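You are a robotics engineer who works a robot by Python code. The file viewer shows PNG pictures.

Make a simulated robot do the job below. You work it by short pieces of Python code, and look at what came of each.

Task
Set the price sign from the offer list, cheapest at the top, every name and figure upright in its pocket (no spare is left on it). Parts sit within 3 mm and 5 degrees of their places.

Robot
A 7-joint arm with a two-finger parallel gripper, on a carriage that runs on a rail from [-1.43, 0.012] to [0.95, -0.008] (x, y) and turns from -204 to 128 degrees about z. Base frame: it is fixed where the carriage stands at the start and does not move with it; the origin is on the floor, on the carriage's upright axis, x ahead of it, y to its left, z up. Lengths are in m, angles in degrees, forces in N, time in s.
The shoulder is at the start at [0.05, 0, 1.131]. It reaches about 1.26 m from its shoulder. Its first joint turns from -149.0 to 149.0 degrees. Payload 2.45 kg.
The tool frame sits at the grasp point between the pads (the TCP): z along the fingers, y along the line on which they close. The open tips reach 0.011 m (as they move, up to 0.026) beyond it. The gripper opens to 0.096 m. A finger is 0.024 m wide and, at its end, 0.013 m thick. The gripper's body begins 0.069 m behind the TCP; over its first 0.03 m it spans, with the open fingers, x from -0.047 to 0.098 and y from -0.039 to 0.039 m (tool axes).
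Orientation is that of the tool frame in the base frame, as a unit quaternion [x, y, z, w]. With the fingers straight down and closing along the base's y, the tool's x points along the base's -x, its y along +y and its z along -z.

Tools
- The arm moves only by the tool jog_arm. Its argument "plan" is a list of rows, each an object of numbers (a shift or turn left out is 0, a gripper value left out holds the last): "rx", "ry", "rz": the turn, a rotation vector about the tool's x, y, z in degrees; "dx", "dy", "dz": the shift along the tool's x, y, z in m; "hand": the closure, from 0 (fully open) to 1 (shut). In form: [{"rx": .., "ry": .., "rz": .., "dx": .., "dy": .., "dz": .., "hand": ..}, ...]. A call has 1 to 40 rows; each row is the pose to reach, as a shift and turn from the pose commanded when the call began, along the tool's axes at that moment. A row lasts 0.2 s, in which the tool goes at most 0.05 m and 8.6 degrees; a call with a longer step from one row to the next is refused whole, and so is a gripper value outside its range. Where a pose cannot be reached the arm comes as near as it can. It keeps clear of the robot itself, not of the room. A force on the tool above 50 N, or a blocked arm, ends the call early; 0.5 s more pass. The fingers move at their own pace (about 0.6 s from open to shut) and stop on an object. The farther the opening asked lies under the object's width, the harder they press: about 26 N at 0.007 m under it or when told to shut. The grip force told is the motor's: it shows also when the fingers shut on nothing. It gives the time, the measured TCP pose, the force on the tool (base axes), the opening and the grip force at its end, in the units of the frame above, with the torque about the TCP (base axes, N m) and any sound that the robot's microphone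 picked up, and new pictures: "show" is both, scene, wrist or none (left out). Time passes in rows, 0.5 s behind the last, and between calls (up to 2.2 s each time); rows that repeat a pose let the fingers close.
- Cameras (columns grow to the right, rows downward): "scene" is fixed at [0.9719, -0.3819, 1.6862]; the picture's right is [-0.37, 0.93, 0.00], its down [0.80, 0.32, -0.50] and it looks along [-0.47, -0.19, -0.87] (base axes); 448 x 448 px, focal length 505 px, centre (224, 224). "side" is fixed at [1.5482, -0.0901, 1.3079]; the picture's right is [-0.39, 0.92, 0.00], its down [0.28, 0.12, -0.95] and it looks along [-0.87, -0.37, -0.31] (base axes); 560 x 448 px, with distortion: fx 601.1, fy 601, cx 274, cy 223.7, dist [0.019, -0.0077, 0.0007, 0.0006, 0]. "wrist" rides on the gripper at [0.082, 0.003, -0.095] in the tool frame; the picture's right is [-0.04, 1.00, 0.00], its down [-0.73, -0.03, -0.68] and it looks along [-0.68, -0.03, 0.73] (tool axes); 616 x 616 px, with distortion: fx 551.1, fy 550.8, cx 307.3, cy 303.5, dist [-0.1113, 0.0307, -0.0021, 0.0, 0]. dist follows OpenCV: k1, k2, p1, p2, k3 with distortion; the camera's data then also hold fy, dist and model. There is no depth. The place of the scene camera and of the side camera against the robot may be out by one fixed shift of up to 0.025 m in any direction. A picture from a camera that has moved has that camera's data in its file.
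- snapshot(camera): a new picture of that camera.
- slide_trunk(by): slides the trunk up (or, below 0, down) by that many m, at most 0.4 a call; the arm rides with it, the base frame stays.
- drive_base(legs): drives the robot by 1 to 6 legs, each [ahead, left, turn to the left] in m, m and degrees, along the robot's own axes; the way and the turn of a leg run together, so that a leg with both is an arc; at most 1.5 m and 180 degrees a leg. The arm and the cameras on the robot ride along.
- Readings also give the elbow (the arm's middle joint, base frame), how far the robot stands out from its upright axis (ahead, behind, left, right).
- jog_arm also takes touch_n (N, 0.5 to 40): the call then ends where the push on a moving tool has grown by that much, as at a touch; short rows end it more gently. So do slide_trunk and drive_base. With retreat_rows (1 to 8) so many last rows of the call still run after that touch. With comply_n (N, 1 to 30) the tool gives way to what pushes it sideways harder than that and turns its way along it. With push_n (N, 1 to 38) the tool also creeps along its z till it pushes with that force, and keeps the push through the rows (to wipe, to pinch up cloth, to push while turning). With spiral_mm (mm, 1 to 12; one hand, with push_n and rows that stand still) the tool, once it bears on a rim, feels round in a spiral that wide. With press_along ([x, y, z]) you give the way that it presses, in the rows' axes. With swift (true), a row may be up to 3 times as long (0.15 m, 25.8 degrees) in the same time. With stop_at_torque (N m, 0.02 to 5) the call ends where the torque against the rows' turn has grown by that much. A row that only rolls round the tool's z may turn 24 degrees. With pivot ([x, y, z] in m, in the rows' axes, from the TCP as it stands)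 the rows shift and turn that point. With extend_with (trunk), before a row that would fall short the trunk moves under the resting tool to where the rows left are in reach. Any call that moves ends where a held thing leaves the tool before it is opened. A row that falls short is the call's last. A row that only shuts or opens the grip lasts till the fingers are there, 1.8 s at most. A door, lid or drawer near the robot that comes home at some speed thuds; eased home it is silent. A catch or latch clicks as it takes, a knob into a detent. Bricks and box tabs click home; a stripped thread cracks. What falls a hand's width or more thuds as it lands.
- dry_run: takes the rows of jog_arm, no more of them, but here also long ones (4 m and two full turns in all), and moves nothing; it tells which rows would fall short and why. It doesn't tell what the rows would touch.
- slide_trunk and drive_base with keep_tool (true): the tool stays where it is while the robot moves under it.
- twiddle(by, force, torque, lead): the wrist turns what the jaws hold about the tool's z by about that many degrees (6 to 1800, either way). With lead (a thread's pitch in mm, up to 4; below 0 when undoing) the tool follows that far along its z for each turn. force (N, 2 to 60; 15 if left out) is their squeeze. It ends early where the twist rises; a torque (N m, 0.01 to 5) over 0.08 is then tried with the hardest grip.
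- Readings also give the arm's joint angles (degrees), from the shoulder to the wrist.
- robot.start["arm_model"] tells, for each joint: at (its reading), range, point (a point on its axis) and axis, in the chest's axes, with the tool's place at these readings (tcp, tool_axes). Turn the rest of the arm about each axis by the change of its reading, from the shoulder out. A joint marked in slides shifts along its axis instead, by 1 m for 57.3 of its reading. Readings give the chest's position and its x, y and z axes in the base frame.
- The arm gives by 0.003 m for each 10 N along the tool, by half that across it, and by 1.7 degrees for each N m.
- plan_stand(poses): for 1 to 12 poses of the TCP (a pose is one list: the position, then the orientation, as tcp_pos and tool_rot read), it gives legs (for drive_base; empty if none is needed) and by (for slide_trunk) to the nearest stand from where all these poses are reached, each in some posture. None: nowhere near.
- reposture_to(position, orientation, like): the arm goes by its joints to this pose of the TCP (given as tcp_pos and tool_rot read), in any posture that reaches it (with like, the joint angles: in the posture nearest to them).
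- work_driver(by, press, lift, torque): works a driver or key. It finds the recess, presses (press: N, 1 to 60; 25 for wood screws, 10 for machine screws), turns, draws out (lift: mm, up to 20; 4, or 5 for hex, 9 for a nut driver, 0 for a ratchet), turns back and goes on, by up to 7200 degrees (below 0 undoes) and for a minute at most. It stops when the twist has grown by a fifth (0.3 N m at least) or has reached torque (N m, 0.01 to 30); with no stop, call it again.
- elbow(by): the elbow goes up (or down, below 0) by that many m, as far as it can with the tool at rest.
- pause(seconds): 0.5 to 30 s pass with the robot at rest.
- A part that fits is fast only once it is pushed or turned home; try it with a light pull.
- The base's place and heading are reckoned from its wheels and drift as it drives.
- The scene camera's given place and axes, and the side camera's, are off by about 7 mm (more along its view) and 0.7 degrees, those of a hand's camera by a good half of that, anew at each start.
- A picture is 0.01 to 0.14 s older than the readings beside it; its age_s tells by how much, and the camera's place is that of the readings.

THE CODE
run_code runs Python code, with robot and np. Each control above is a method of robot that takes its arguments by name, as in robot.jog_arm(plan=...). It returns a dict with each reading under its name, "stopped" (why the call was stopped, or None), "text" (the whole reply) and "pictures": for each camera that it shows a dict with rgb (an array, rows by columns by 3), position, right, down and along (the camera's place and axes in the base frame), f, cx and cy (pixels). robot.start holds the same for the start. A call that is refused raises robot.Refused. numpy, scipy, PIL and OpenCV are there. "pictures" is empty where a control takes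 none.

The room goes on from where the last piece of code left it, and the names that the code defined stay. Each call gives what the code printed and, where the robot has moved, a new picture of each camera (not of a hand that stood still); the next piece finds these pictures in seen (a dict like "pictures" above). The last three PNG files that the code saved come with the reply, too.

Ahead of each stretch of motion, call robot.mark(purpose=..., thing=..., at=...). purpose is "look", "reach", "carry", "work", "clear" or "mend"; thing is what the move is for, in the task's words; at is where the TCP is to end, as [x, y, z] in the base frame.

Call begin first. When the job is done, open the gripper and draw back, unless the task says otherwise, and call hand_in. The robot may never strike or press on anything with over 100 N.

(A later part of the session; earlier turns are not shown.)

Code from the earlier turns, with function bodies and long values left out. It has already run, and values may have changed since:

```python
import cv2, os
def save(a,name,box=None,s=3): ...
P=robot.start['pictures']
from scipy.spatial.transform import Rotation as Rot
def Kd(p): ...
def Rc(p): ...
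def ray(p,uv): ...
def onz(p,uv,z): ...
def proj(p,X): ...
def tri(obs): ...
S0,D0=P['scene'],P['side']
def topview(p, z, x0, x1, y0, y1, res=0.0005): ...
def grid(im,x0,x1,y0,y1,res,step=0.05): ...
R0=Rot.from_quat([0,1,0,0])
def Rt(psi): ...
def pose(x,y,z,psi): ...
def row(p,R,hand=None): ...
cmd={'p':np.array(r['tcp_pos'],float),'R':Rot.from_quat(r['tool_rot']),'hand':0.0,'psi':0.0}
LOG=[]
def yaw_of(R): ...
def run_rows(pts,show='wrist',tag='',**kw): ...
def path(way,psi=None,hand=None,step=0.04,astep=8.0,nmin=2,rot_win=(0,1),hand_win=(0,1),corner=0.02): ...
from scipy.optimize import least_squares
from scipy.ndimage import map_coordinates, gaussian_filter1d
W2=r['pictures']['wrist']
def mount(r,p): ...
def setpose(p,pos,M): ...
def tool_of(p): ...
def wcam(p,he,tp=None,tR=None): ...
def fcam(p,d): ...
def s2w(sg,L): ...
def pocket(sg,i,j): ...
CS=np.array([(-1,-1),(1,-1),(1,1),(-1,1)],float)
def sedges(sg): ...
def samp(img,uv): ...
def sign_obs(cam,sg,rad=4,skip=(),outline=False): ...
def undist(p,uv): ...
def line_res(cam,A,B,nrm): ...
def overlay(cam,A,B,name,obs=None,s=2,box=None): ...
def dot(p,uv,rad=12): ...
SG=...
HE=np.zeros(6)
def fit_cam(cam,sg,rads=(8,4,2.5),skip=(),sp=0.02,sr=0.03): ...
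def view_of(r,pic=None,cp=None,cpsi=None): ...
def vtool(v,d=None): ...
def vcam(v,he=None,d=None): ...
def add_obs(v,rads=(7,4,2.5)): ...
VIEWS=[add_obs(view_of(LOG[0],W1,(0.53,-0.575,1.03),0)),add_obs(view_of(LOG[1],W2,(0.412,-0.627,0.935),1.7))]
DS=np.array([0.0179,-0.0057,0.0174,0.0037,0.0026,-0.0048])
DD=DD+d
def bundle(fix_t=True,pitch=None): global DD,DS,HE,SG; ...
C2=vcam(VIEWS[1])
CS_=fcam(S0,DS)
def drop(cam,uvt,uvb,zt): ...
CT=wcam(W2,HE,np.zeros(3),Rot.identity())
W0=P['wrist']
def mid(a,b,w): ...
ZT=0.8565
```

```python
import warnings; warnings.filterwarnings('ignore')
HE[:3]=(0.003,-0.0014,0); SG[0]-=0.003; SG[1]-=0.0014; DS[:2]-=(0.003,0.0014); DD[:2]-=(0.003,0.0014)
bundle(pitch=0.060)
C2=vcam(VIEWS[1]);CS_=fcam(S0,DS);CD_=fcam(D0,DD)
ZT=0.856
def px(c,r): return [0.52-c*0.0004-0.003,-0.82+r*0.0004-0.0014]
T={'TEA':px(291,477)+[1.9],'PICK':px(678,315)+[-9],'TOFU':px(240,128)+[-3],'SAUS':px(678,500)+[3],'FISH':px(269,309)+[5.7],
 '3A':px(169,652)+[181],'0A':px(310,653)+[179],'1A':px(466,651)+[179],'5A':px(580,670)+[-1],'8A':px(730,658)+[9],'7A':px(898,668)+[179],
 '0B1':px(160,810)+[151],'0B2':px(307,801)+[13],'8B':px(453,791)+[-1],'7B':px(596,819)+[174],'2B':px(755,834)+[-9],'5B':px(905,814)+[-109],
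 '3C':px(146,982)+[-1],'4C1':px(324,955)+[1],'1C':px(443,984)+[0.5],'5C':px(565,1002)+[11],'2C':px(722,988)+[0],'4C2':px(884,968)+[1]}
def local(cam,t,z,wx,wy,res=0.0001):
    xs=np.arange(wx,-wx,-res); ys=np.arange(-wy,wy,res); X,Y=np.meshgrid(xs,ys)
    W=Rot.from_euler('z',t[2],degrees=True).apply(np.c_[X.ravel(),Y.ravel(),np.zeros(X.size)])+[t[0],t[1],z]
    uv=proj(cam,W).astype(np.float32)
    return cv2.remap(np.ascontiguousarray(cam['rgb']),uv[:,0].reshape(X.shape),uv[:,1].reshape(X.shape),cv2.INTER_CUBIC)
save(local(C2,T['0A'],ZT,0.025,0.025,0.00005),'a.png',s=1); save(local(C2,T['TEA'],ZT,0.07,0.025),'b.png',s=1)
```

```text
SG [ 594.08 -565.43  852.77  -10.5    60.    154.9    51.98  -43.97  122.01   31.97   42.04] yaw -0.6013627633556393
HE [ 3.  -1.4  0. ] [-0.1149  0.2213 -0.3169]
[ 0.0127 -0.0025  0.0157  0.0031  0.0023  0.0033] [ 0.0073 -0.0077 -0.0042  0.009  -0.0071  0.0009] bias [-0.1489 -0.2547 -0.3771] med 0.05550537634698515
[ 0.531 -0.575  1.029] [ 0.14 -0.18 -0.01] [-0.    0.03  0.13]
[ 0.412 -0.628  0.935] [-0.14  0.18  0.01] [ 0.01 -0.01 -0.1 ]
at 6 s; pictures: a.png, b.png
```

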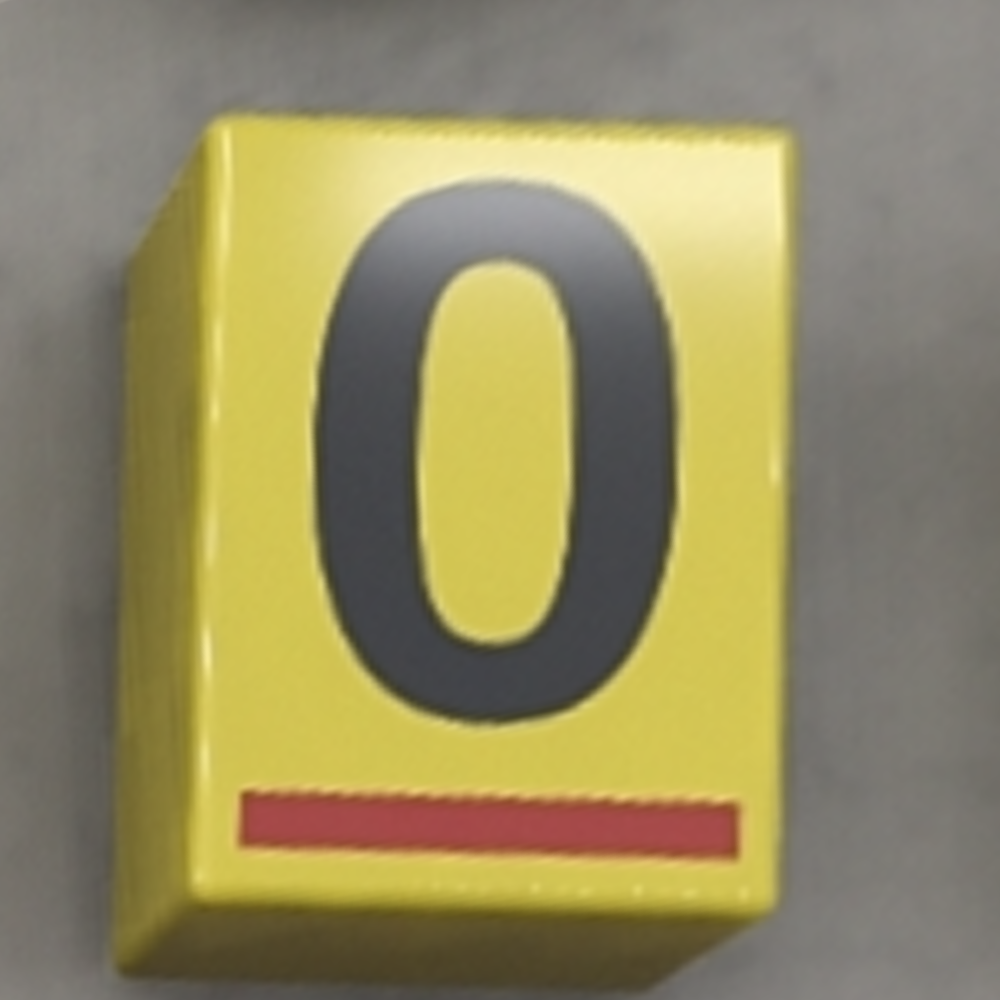

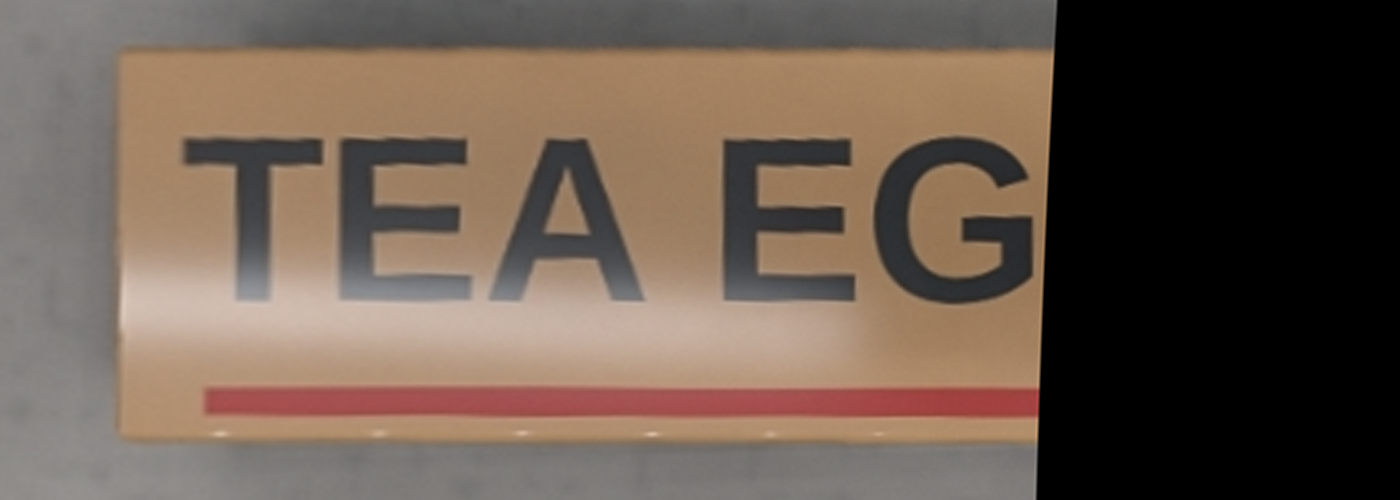

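```python
TH=0.016
def isname(k): return k[0].isalpha()
def tedges(k):
    w=0.120 if isname(k) else 0.030; A=[];B=[];ty=[]
    for typ,c,hw,hh in (('top',(0,0),w/2,0.02),('bar',(0,0.0158),0.42*w,0.00143)):
        C=np.array(c)+CS*[hw,hh]
        for i in range(4): A.append([*C[i],0]);B.append([*C[(i+1)%4],0]);ty.append(typ)
    A=np.array(A);B=np.array(B)
    for M in (A,B): M[:4,:2]-=np.sign(M[:4,:2])*0.00015; M[:4,2]=-0.00035   # rounded rim
    return A,B,ty
def tpose(q): return np.array(q[:3]),Rot.from_euler('z',q[3])*Rot.from_rotvec([q[4],q[5],0])
def tile_profiles(cam,k,q,rad):
    img=cam['rgb'].astype(float); H,Wd=img.shape[:2]; A,B,ty=tedges(k); o,R=tpose(q); ts=np.arange(-rad-3,rad+3.01,0.25); S=[]
    for e in range(8):
        a,b=o+R.apply(A[e]),o+R.apply(B[e]); Ln=np.linalg.norm(b-a); d=(b-a)/Ln; n=np.array([d[1],-d[0],0])
        facing=(cam['position']-(a+b)/2)@n
        for t in (np.linspace(0.002,Ln-0.002,14 if Ln<0.05 else 28) if Ln>0.01 else np.linspace(0.3,0.7,6)*Ln):
            X=a+d*t; Xc=(X-cam['position'])@Rc(cam)
            if Xc[2]<0.03 or np.hypot(*Xc[:2])>0.95*Xc[2]: continue
            u,u2,u3=proj(cam,[X,X+d*1e-3,X+n*1e-3])
            if not(5<u[0]<Wd-5 and 5<u[1]<H-5): continue
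            td=(u2-u)/np.linalg.norm(u2-u); nn=np.array([td[1],-td[0]]); nn*=np.sign(nn@(u3-u))
            pr=np.mean([samp(img,u+s_*td+ts[:,None]*nn) for s_ in(-1,0,1)],axis=0)
            G=gaussian_filter1d(pr,3,axis=0,order=1)*4
            g=np.clip(G[:,1],0,None) if ty[e]=='bar' else np.linalg.norm(G-0.6*G.mean(1)[:,None],axis=1)
            inn=np.roll(pr,9,axis=0); red=(inn[:,0]>1.45*inn[:,1])&(inn[:,0]>1.3*inn[:,2])&(inn[:,0]>100)&(inn[:,1]<1.25*inn[:,2])
            out=np.roll(pr,-9,axis=0); 
            g=g*red if ty[e]=='bar' else g*(~red)*(inn.max(1)>110)
            S.append(dict(e=e,X=X,u=u,nn=nn,g=g,w=(1.0 if ty[e]=='bar' else (0.6 if facing<0.002 else 0.25))))
    return S,ts
def fit_tile(cam,k,q,sig=(0.005,0.005,1e-5,0.1,1e-5,1e-5),coarse=True,name=None):
    q=np.array(q,float); q0=q.copy(); A,B,ty=tedges(k)
    if coarse:
        S,ts=tile_profiles(cam,k,q,26); X=np.array([s['X'] for s in S]); U=np.array([s['u'] for s in S]); N=np.array([s['nn'] for s in S])
        G=np.array([gaussian_filter1d(np.minimum(s['g'],25),4)*s['w'] for s in S]); rel=X-q[:3]
        J=np.stack([((proj(cam,X+dX*1e-4)-U)*N).sum(1)*1e4 for dX in (np.array([1,0,0]),np.array([0,1,0]),np.c_[-rel[:,1],rel[:,0],0*rel[:,0]])],1)
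        C=np.array(np.meshgrid(np.arange(-5,5.1,0.33)*1e-3,np.arange(-5,5.1,0.33)*1e-3,np.radians(np.arange(-3,3.1,0.4) if isname(k) else np.arange(-7,7.1,1)))).reshape(3,-1).T
        idx=np.clip(np.round((C@J.T-ts[0])/0.25).astype(int),0,len(ts)-1); sc=G[np.arange(len(S))[None],idx].sum(1); q[[0,1,3]]+=C[np.argmax(sc)]
    for rad in (4,2.5):
        S,ts=tile_profiles(cam,k,q,rad); ob=[];w=[]
        for s in S:
            g=s['g'].copy(); g[:11]=0;g[-11:]=0; i=int(np.argmax(g))
            if g[i]<5 or g[i-1]==0 or g[i+1]==0: continue
            off=0.5*(g[i-1]-g[i+1])/(g[i-1]-2*g[i]+g[i+1])*0.25; ob.append((s['e'],*(s['u']+(ts[i]+off)*s['nn'])));w.append(s['w'])
        ob=np.array(ob);w=np.array(w);e=ob[:,0].astype(int);nr=undist(cam,ob[:,1:])
        def raw(q): o,R=tpose(q); return line_res(cam,o+R.apply(A[e]),o+R.apply(B[e]),nr)
        def f(q):
            r=raw(q)*w/0.5; return np.r_[np.sign(r)*np.sqrt(np.log(1+r*r)),(q-q0)/np.array(sig)]
        q=least_squares(f,q,x_scale=[1e-3,1e-3,1e-3,1e-2,1e-2,1e-2]).x
    r=raw(q); info=' '.join('%d:%.1f'%((e==i).sum(),np.median(r[e==i])) if (e==i).any() else '-' for i in range(8))
    if name: o,R=tpose(q); overlay(cam,o+R.apply(A),o+R.apply(B),name,ob,s=3,box=(150,0,470,440))
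    return q,info
def q_of(k): return [T[k][0],T[k][1],ZT,np.radians(T[k][2]),0,0]
def fq(q): return str(np.round(np.r_[np.array(q[:3])*1e3,np.degrees(q[3:])],2))
for k in ('TEA','0A','FISH'):
    for sz in (1e-5,0.01):
        q,i=fit_tile(C2,k,q_of(k),sig=(0.005,0.005,sz,0.1,1e-5,1e-5),name='a.png' if k=='TEA' else None); print(k,fq(q),i)
print(T['TEA'],T['0A'],T['FISH'])
```

```text
TEA [ 399.5  -631.24  856.      1.78    0.      0.  ] 22:-0.9 14:-0.4 21:-0.2 - 23:0.0 6:0.6 23:-0.0 -
TEA [ 400.78 -631.11  854.3     1.77    0.      0.  ] 22:0.0 14:-0.4 21:0.0 - 23:0.0 6:0.4 23:0.1 -
0A [ 392.72 -560.67  856.    177.85    0.     -0.  ] 14:-0.7 14:-0.7 14:-0.2 14:-0.4 14:0.0 6:-0.5 14:-0.1 5:-0.2
0A [ 393.33 -560.19  854.5   177.79   -0.     -0.  ] 14:0.1 14:-0.0 14:-0.0 14:-0.2 14:-0.0 6:-0.1 14:-0.0 6:0.1
FISH [ 407.41 -699.02  856.      5.94    0.      0.  ] 22:-1.0 6:0.0 16:-0.1 - 20:0.0 - 19:-0.1 -
FISH [ 409.12 -699.65  853.86    5.88   -0.      0.  ] 23:-0.0 6:0.1 16:0.2 - 20:-0.0 - 19:-0.0 -
[0.4006, -0.6305999999999999, 1.9] [0.393, -0.5601999999999999, 179] [0.4094, -0.6977999999999999, 5.7]
at 6 s; pictures: a.png
```

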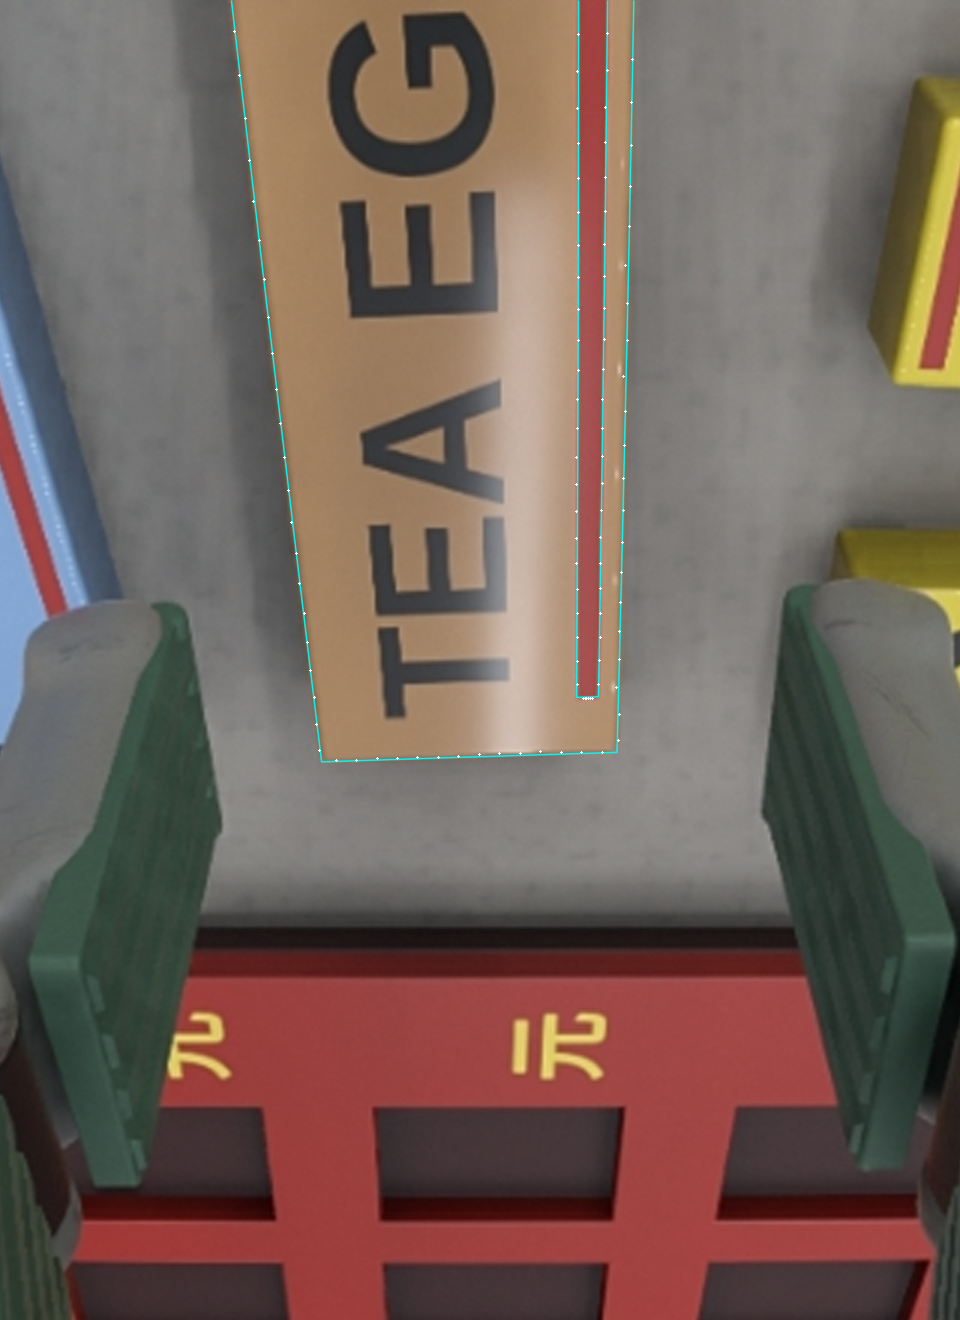

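```python
ZT=0.855; ZG=0.8735; HC=0.69; HO=0.50
robot.mark(purpose='reach',thing='TEA EGG name plate',at=[0.4003,-0.6311,ZG])
pts=path([(0.4003,-0.6311,0.90),(0.4003,-0.6311,ZG)],psi=1.78,step=0.02)
pts.append((pts[-1][0],pts[-1][1],HC))
r=run_rows(pts,tag='grip TEA')
v=add_obs(view_of(r,cp=cmd['p'],cpsi=cmd['psi'])); VIEWS.append(v); print(len(v['ob']))
for sz in (1e-5,0.01):
    q,i=fit_tile(vcam(v),'TEA',q_of('TEA'),sig=(0.005,0.005,sz,0.1,1e-5,1e-5),name='a.png'); print(fq(q),i)
```

```text
2 grip TEA t 8.1 stop None tcp [0.3997, -0.6286, 0.873] err mm [-0.6  2.5 -0.5] ypr [ 1.95 -0.11  0.  ] F [0.5, -1.1, 1.8] open 0.0399 gf 24.1
71
[ 406.13 -629.31  855.      1.36   -0.     -0.  ] 17:0.4 4:0.0 17:0.1 - 21:0.0 - 18:0.1 -
[ 405.54 -629.37  855.44    1.36    0.      0.  ] 18:0.0 4:0.0 16:-0.0 - 21:0.0 - 18:0.0 -
at 8 s; pictures: scene, wrist, side, a.png
```

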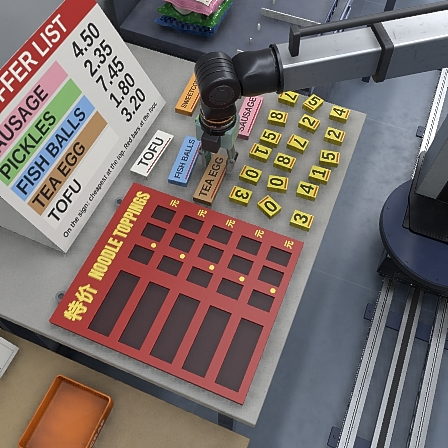

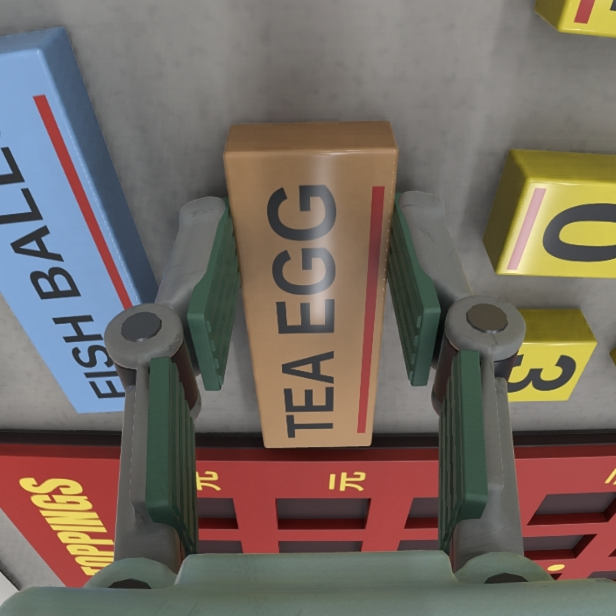

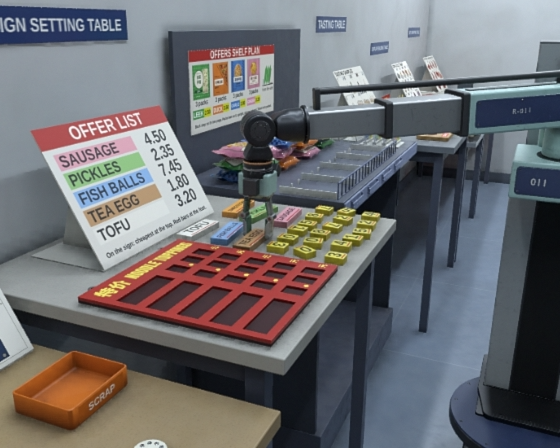

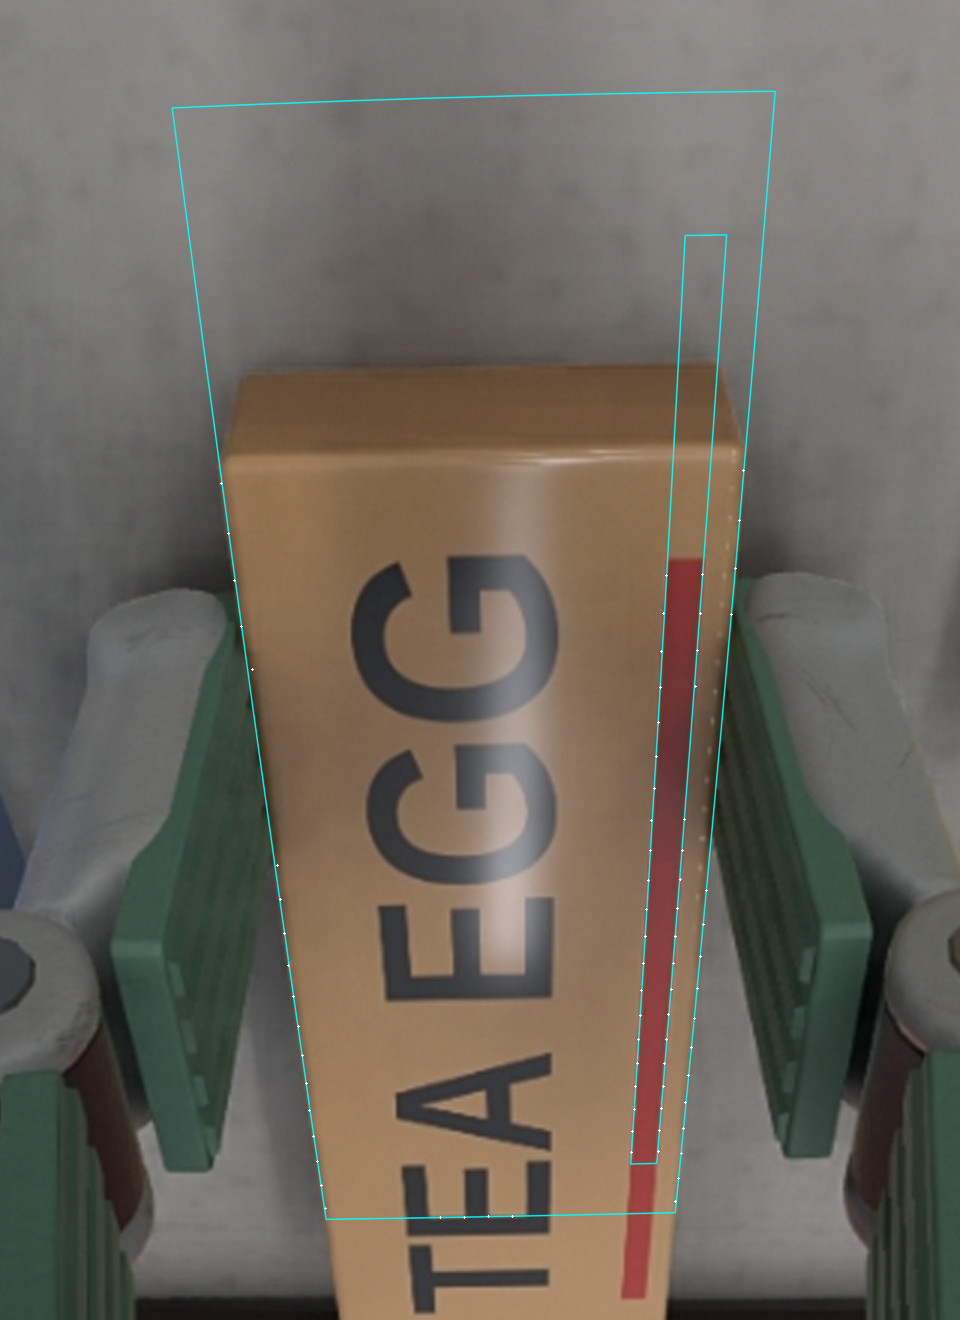

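```python
print(LOG[-1]['text'])
print('cam tool',tool_of(r['pictures']['wrist'])[0],yaw_of(tool_of(r['pictures']['wrist'])[1]),tool_of(seen['wrist'])[0],yaw_of(tool_of(seen['wrist'])[1]))
print(np.abs(seen['wrist']['rgb'].astype(float)-r['pictures']['wrist']['rgb']).mean())
qq=q_of('TEA'); qq[0]+=0.027
for sg in ((0.005,0.005,1e-5,0.1,1e-5,1e-5),(0.005,0.005,0.01,0.1,1e-5,1e-5),(0.005,0.005,0.01,0.1,0.05,0.05)):
    q,i=fit_tile(vcam(v),'TEA',qq,sig=sg,name='a.png'); print(fq(q),i)
q,i=fit_tile(vcam(v),'FISH',q_of('FISH'),sig=(0.005,0.005,0.01,0.1,1e-5,1e-5)); print(fq(q),i)
print(v['tp'],fit_cam(vcam(v),SG,(7,4,2.5),sp=0.003,sr=0.008)[0])
a=topview(CS_,ZT,0.10,0.52,-0.82,-0.38,0.0006);b=topview(fcam(seen['scene'],DS),ZT,0.10,0.52,-0.82,-0.38,0.0006)
save(np.hstack([a,b]),'b.png',s=1)
```

```text
time: 8.1
tcp_pos: [0.3997, -0.6286, 0.873]
tool_rot: [-0.017, 1.0, 0.0, 0.001]
wrist_force: [0.5, -1.1, 1.8]
wrist_torque: [-0.02, 0.01, 0.02]
opening: 0.0399
gripper_force: 24.1
joint angles: [56.1, 86.9, 8.6, 8.7, 0.2, -86.9, -58.0]
elbow: [0.342, -0.5468, 1.0966]
joints allow a turn about the tool's z of: [230.0, -110.0]
trunk travel left (down, up): [-0.636, 0.074]
robot x, y, heading: [-0.0735, 0.0004, -0.1]
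stands out: [1.236, 1.566, 0.261, 0.683]
chest position: [-0.0754, -0.0004, 1.1313]
chest axes: [[1.0, 0.0, 0.0], [0.0, 1.0, -0.0001], [0.0, 0.0001, 1.0]]
cam tool [ 0.3999 -0.6289  0.8734] [ 1.9387 -0.0892 -0.0134] [ 0.3999 -0.6289  0.8734] [ 1.9387 -0.0892 -0.0134]
4.030404052116714
[ 431.46 -628.7   855.      1.35    0.     -0.  ] 24:0.4 14:0.9 22:0.1 14:0.7 28:0.0 6:1.2 25:0.1 6:0.2
[ 431.01 -628.79  855.69    1.35    0.     -0.  ] 24:-0.2 14:-0.0 22:-0.1 13:0.4 28:-0.0 6:0.2 25:0.0 6:0.0
[ 431.12 -628.78  855.53    1.34    0.2    -0.11] 24:-0.0 14:-0.1 22:-0.1 13:0.3 28:-0.0 6:0.1 25:0.0 6:-0.0
[ 408.97 -698.92  855.44    5.87    0.     -0.  ] 13:-0.2 6:0.2 17:0.9 3:0.2 18:0.0 - 17:-0.0 6:0.0
[ 0.4    -0.6295  0.8733] [-0.0003 -0.0012 -0.0015  0.002  -0.0023  0.0025]
at 8 s; pictures: a.png, b.png
```

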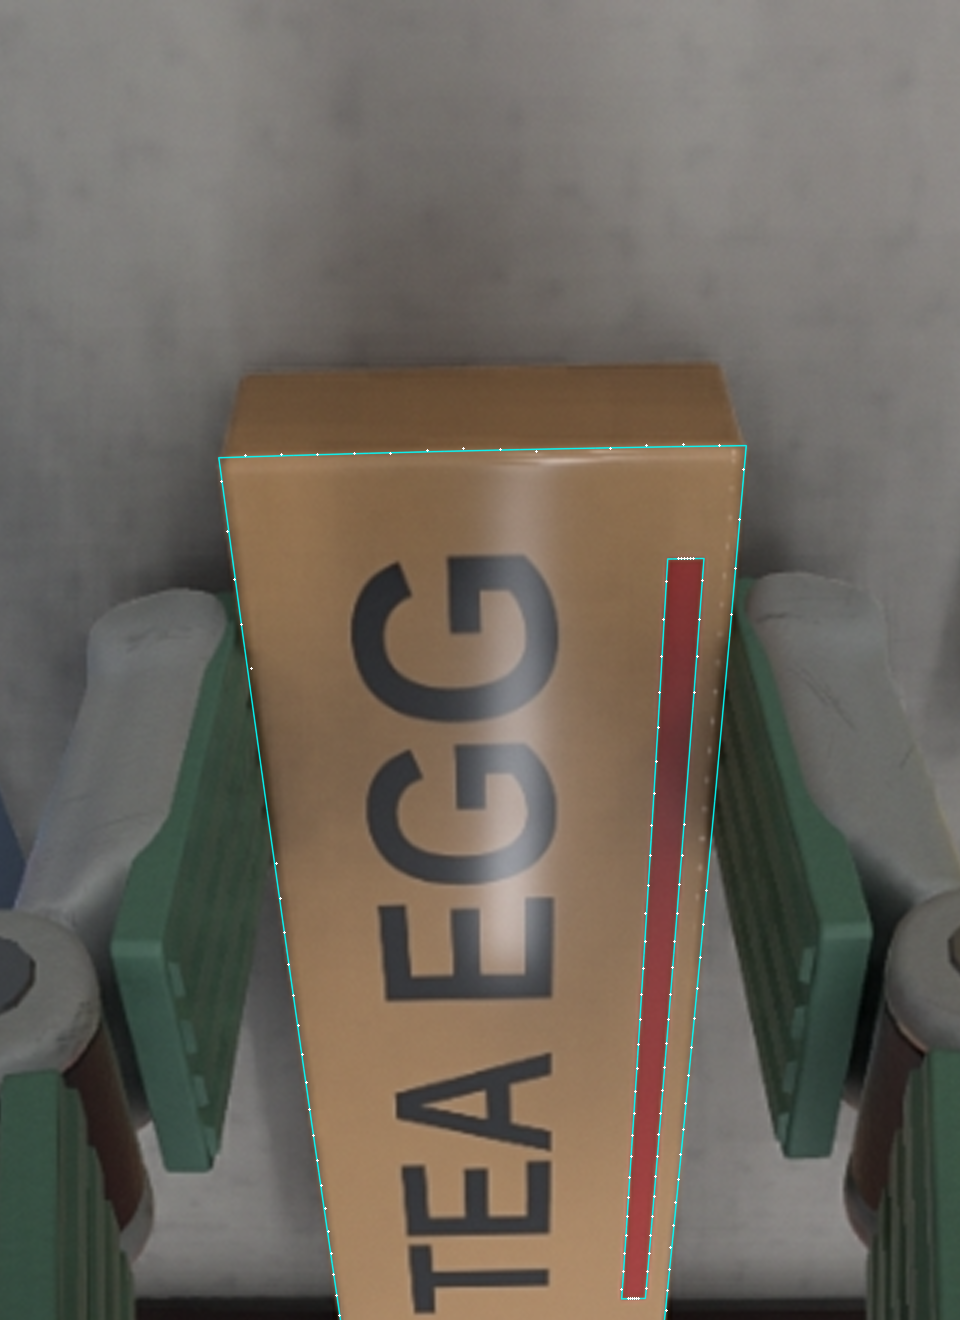

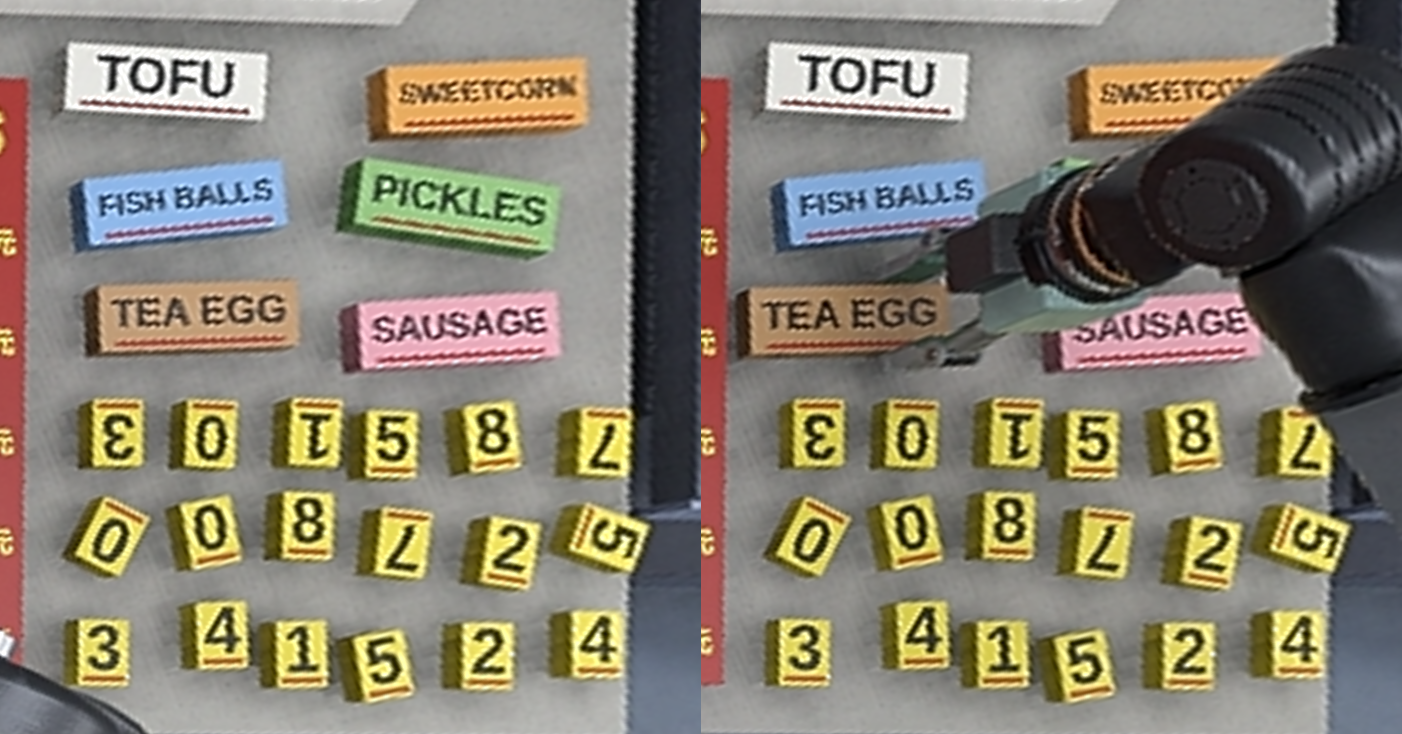

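```python
VIEWS.pop()
def held(pic,k,qh,coarse=True,name=None):
    c=wcam(pic,HE,np.zeros(3),R0)
    return fit_tile(c,k,qh,sig=(0.005,0.005,0.002,0.1,0.02,0.03),coarse=coarse,name=name)
def place_pose(i,j,qh,near):
    c=s2w(SG,pocket(SG,i,j)[0])[0]; psi=np.degrees(SG[3]-qh[3]); psi+=360*round((near-psi)/360)
    o,R=tpose(qh); b=o+R.apply([0,0,-TH])
    return c[:2]-Rot.from_euler('z',psi,degrees=True).apply(b)[:2],psi
QH,i=held(seen['wrist'],'TEA',[0.031,0,-0.018,0,0,0]); print(fq(QH),i)
ZC=0.918; ZP=0.896
xy,psi=place_pose(0,0,QH,0); print(xy,psi)
robot.mark(purpose='carry',thing='TEA EGG name plate',at=[*xy,0.881])
p=cmd['p']
r=run_rows(path([(p[0],p[1],ZC),(*xy,ZC),(*xy,ZP)],psi=psi,step=0.04),tag='pre place TEA')
def look_place(k,i,j,pic=None,name='a.png'):
    global QH
    r=LOG[-1]; pic=pic or robot.snapshot(camera='wrist')['pictures']['wrist']
    QH,inf=held(pic,k,QH); print('held',fq(QH),inf)
    v=add_obs(view_of(r,pic)); A,B=sedges(SG); e=v['ob'][:,0].astype(int)
    def f(d):
        R=(line_res(vcam(v,None,d),A[e],B[e],v['nr'])+0.38)/0.4
        return np.r_[np.sign(R)*np.sqrt(np.log(1+R*R)),d[:3]/0.001,d[3:]/0.003]
    s=least_squares(f,np.zeros(6),x_scale=1e-3); v['d']=s.x; tp,tR=vtool(v)
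    o,R=tpose(QH); Rw=tR*R0.inv(); b=tp+Rw.apply(o+R.apply([0,0,-TH])); ang=(Rw*R).as_euler('zyx',degrees=True)
    c=s2w(SG,pocket(SG,i,j)[0])[0]; err=b-c; ea=(ang[0]-np.degrees(SG[3])+180)%360-180
    print('n',len(e),'view corr',np.round(s.x[:3]*1e3,2),np.round(np.degrees(s.x[3:]),2),'tool-cmd',np.round((tp-cmd['p'])*1e3,2),'| tile foot - pocket',np.round(err*1e3,2),'yaw',round(ea,2),'tilt',np.round(ang[1:],2))
    if name:
        At,Bt,_=tedges(k); overlay(vcam(v),np.r_[A,tp+Rw.apply(o+R.apply(At))],np.r_[B,tp+Rw.apply(o+R.apply(Bt))],name,v['ob'])
    return v,err,ea
v,err,ea=look_place('TEA',0,0)
```

```text
[ 31.19  -0.28 -17.86  -0.55   0.2   -0.06] 26:-0.0 14:-0.1 22:-0.1 13:0.4 28:-0.0 6:0.1 26:0.0 6:-0.0
[ 0.7165 -0.6868] -0.04972982131892028
3 pre place TEA t 11.4 stop None tcp [0.7161, -0.6864, 0.896] err mm [-0.4  0.4  0. ] ypr [-0.11 -0.11 -0.11] F [0.1, -0.7, -0.6] open 0.0399 gf 24.2
held [ 30.89  -0.3  -17.52  -0.51   0.25   0.11] 21:0.1 14:-0.1 22:-0.0 13:0.3 26:0.0 6:0.1 24:0.0 6:-0.0
n 25 view corr [ 0.04 -0.86 -0.37] [-0.04 -0.    0.02] tool-cmd [-0.31 -0.3  -0.92] | tile foot - pocket [-0.6  -0.42  8.84] yaw 0.0 tilt [0.01 0.1 ]
at 11 s; pictures: scene, wrist, side, a.png
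```

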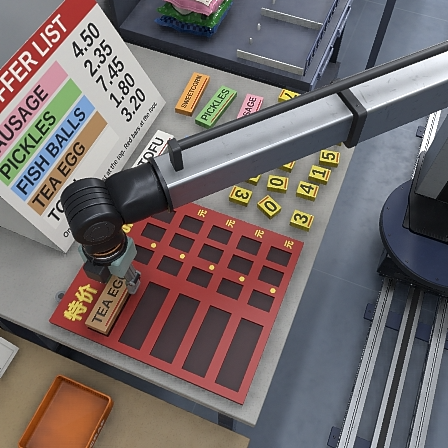

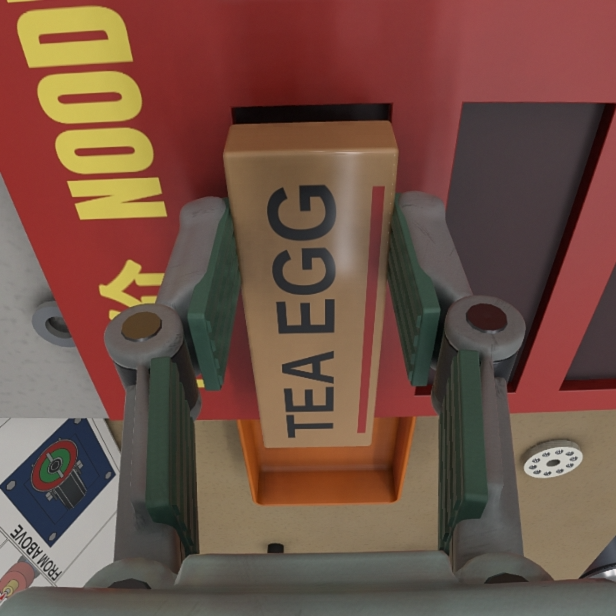

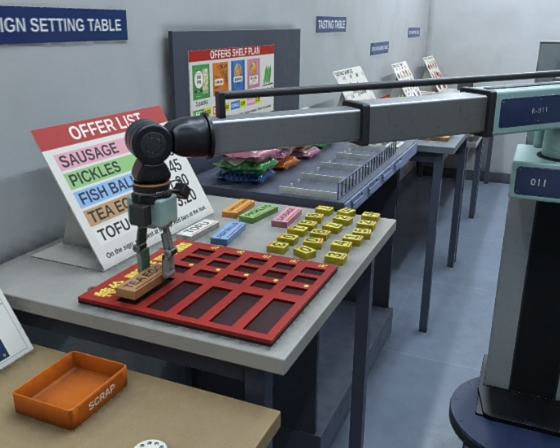

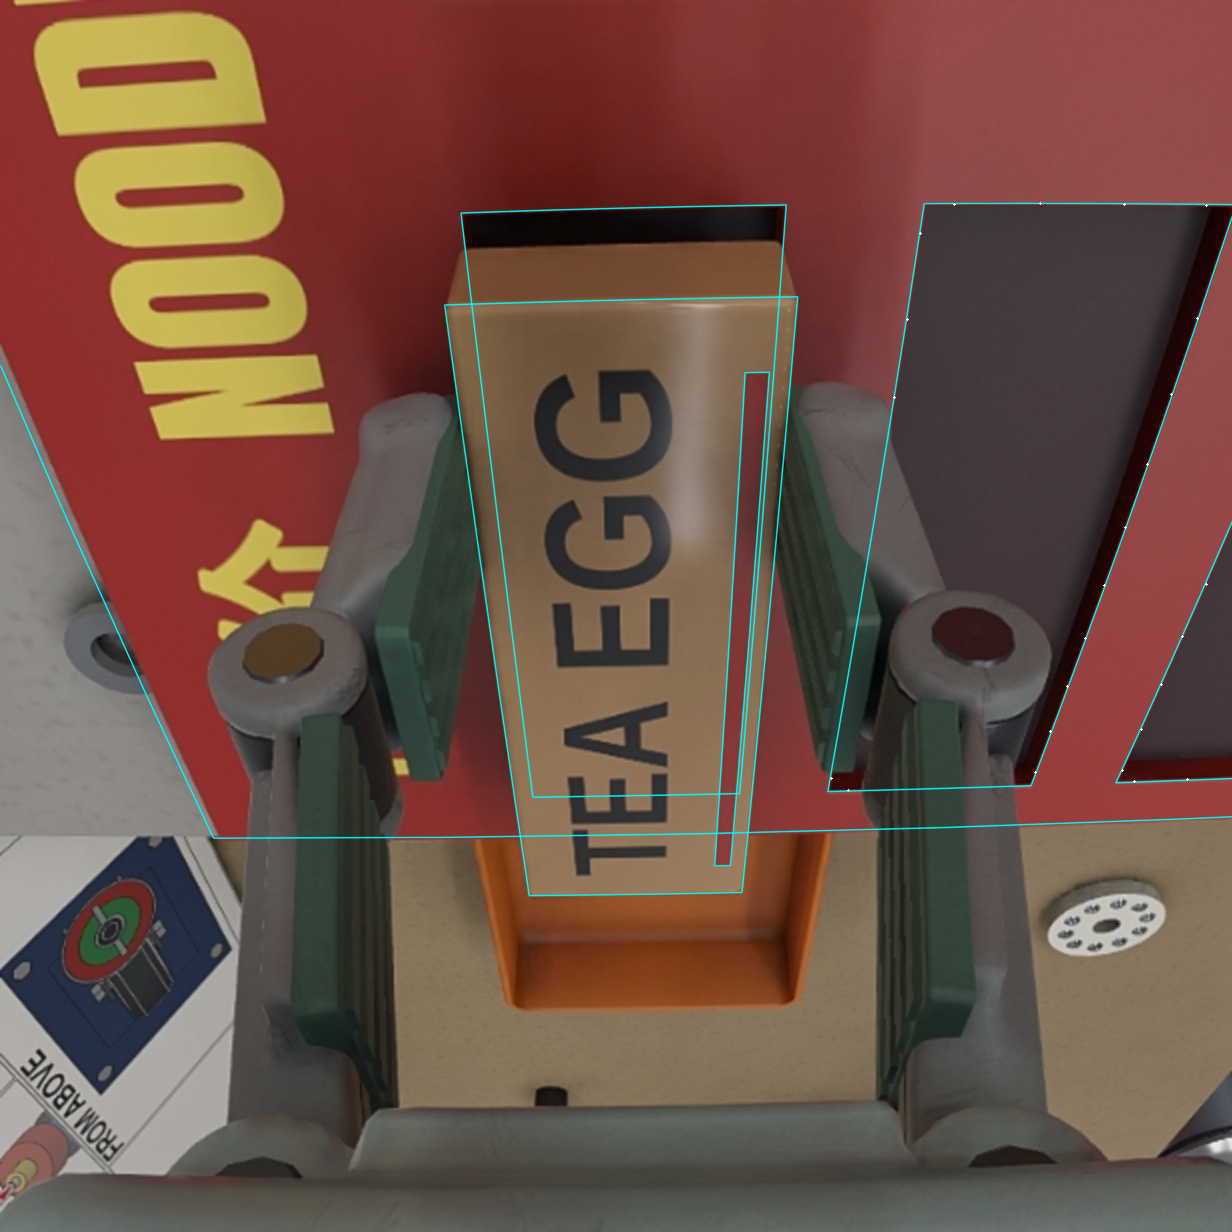

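```python
def sign_obs(cam,sg,rad=4,skip=(),outline=False):
    img=cam['rgb'].astype(float); H,Wd=img.shape[:2]; A,B=sedges(sg); out=[]; M=Rc(cam)
    ts=np.arange(-rad-3,rad+3.01,0.25)
    for e,(a,b) in enumerate(zip(A,B)):
        if e//4 in skip or (e>=80 and not outline): continue
        Ln=np.linalg.norm(b-a); d=(b-a)/Ln; n=np.array([d[1],-d[0],0]); near=np.linalg.norm((a+b)/2-cam['position'])<0.24
        Xs=a+d*np.linspace(0.002,Ln-0.002,max(4,int(Ln/(0.004 if near else 0.010))))[:,None]
        Xc=(Xs-cam['position'])@M; Xs=Xs[(Xc[:,2]>0.03)&(np.hypot(Xc[:,0],Xc[:,1])<0.95*Xc[:,2])]
        if not len(Xs): continue
        for u,u2,u3 in zip(proj(cam,Xs),proj(cam,Xs+d*1e-3),proj(cam,Xs+n*1e-3)):
            if not(8<u[0]<Wd-8 and 8<u[1]<H-8): continue
            td=(u2-u)/np.linalg.norm(u2-u); nn=np.array([td[1],-td[0]]); nn*=np.sign(nn@(u3-u))
            pr=np.mean([samp(img,u+o*td+ts[:,None]*nn) for o in(-1,0,1)],axis=0)
            g=gaussian_filter1d(pr[:,0],2.5,order=1)*4; g[:11]=0;g[-11:]=0
            k=int(np.argmax(g))
            if k<=11 or k>=len(ts)-12 or g[k]<12: continue
            hi,lo=pr[k+10],pr[k-10]
            if not(hi[0]>70 and hi[0]>1.5*hi[1] and hi[1]<1.3*hi[2]+3): continue
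            if e<80 and not(lo[0]<0.68*hi[0] and lo[0]>lo[1]*1.1-4): continue
            off=0.5*(g[k-1]-g[k+1])/(g[k-1]-2*g[k]+g[k+1])*0.25
            out.append((e,*(u+(ts[k]+off)*nn)))
    return np.array(out).reshape(-1,3)
v,err,ea=look_place('TEA',0,0,name=None); VIEWS.append(v)
def lower(err,ea,extra=0.0004):
    p=cmd['p'].copy(); xy=p[:2]-err[:2]; psi=cmd['psi']-ea; z1=p[2]-err[2]-0.006-extra
    zs=np.interp([1,2,3,4,5],[0,3,4,5],[p[2],z1+0.0045,z1+0.0015,z1])
    robot.mark(purpose='carry',thing=THING,at=[*xy,z1])
    return run_rows([(np.array([*xy,z]),psi,HC) for z in zs],tag='lower',touch_n=5)
THING='TEA EGG name plate'
if np.abs(err[:2]).max()<0.0015:
    r=lower(err,ea); print(r['text'])
    v,err,ea=look_place('TEA',0,0)
```

```text
held [ 30.9   -0.3  -17.53  -0.52   0.26   0.1 ] 22:0.0 14:-0.1 22:-0.1 13:0.3 28:0.0 6:0.1 25:0.0 6:-0.0
n 78 view corr [ 0.01 -0.89 -0.48] [ 0.02 -0.03  0.  ] tool-cmd [-0.34 -0.34 -1.04] | tile foot - pocket [-0.6  -0.42  8.72] yaw -0.02 tilt [-0.03  0.18]
4 lower t 12.8 stop None tcp [0.7162, -0.6864, 0.8825] err mm [-0.9 -0.   1.6] ypr [-0.11 -0.11 -0.11] F [-0.7, -0.8, -0.9] open 0.0399 gf 23.6
time: 12.8
tcp_pos: [0.7162, -0.6864, 0.8825]
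tool_rot: [0.001, 1.0, -0.001, 0.001]
wrist_force: [-0.7, -0.8, -0.9]
wrist_torque: [0.01, 0.02, 0.04]
opening: 0.0399
gripper_force: 23.6
joint angles: [42.8, 88.1, 15.8, 15.8, 0.1, -88.0, -42.7]
elbow: [0.64, -0.6167, 1.1013]
joints allow a turn about the tool's z of: [210.0, -130.0]
trunk travel left (down, up): [-0.636, 0.074]
robot x, y, heading: [-0.0735, 0.0004, -0.1]
stands out: [1.236, 1.566, 0.261, 0.74]
chest position: [-0.0754, -0.0005, 1.1313]
chest axes: [[1.0, 0.0, 0.0], [0.0, 1.0, 0.0], [0.0, 0.0, 1.0]]
held [ 31.    -0.28 -17.66  -0.53   0.25   0.04] 25:0.0 14:-0.2 23:-0.1 13:0.3 28:0.0 6:0.1 28:0.1 6:-0.0
n 79 view corr [ 0.16 -0.61 -1.07] [-0.02  0.    0.05] tool-cmd [-0.83 -0.89 -0.04] | tile foot - pocket [-0.36 -0.55 -5.53] yaw 0.04 tilt [-0.09  0.08]
at 13 s; pictures: scene, wrist, side, a.png
```

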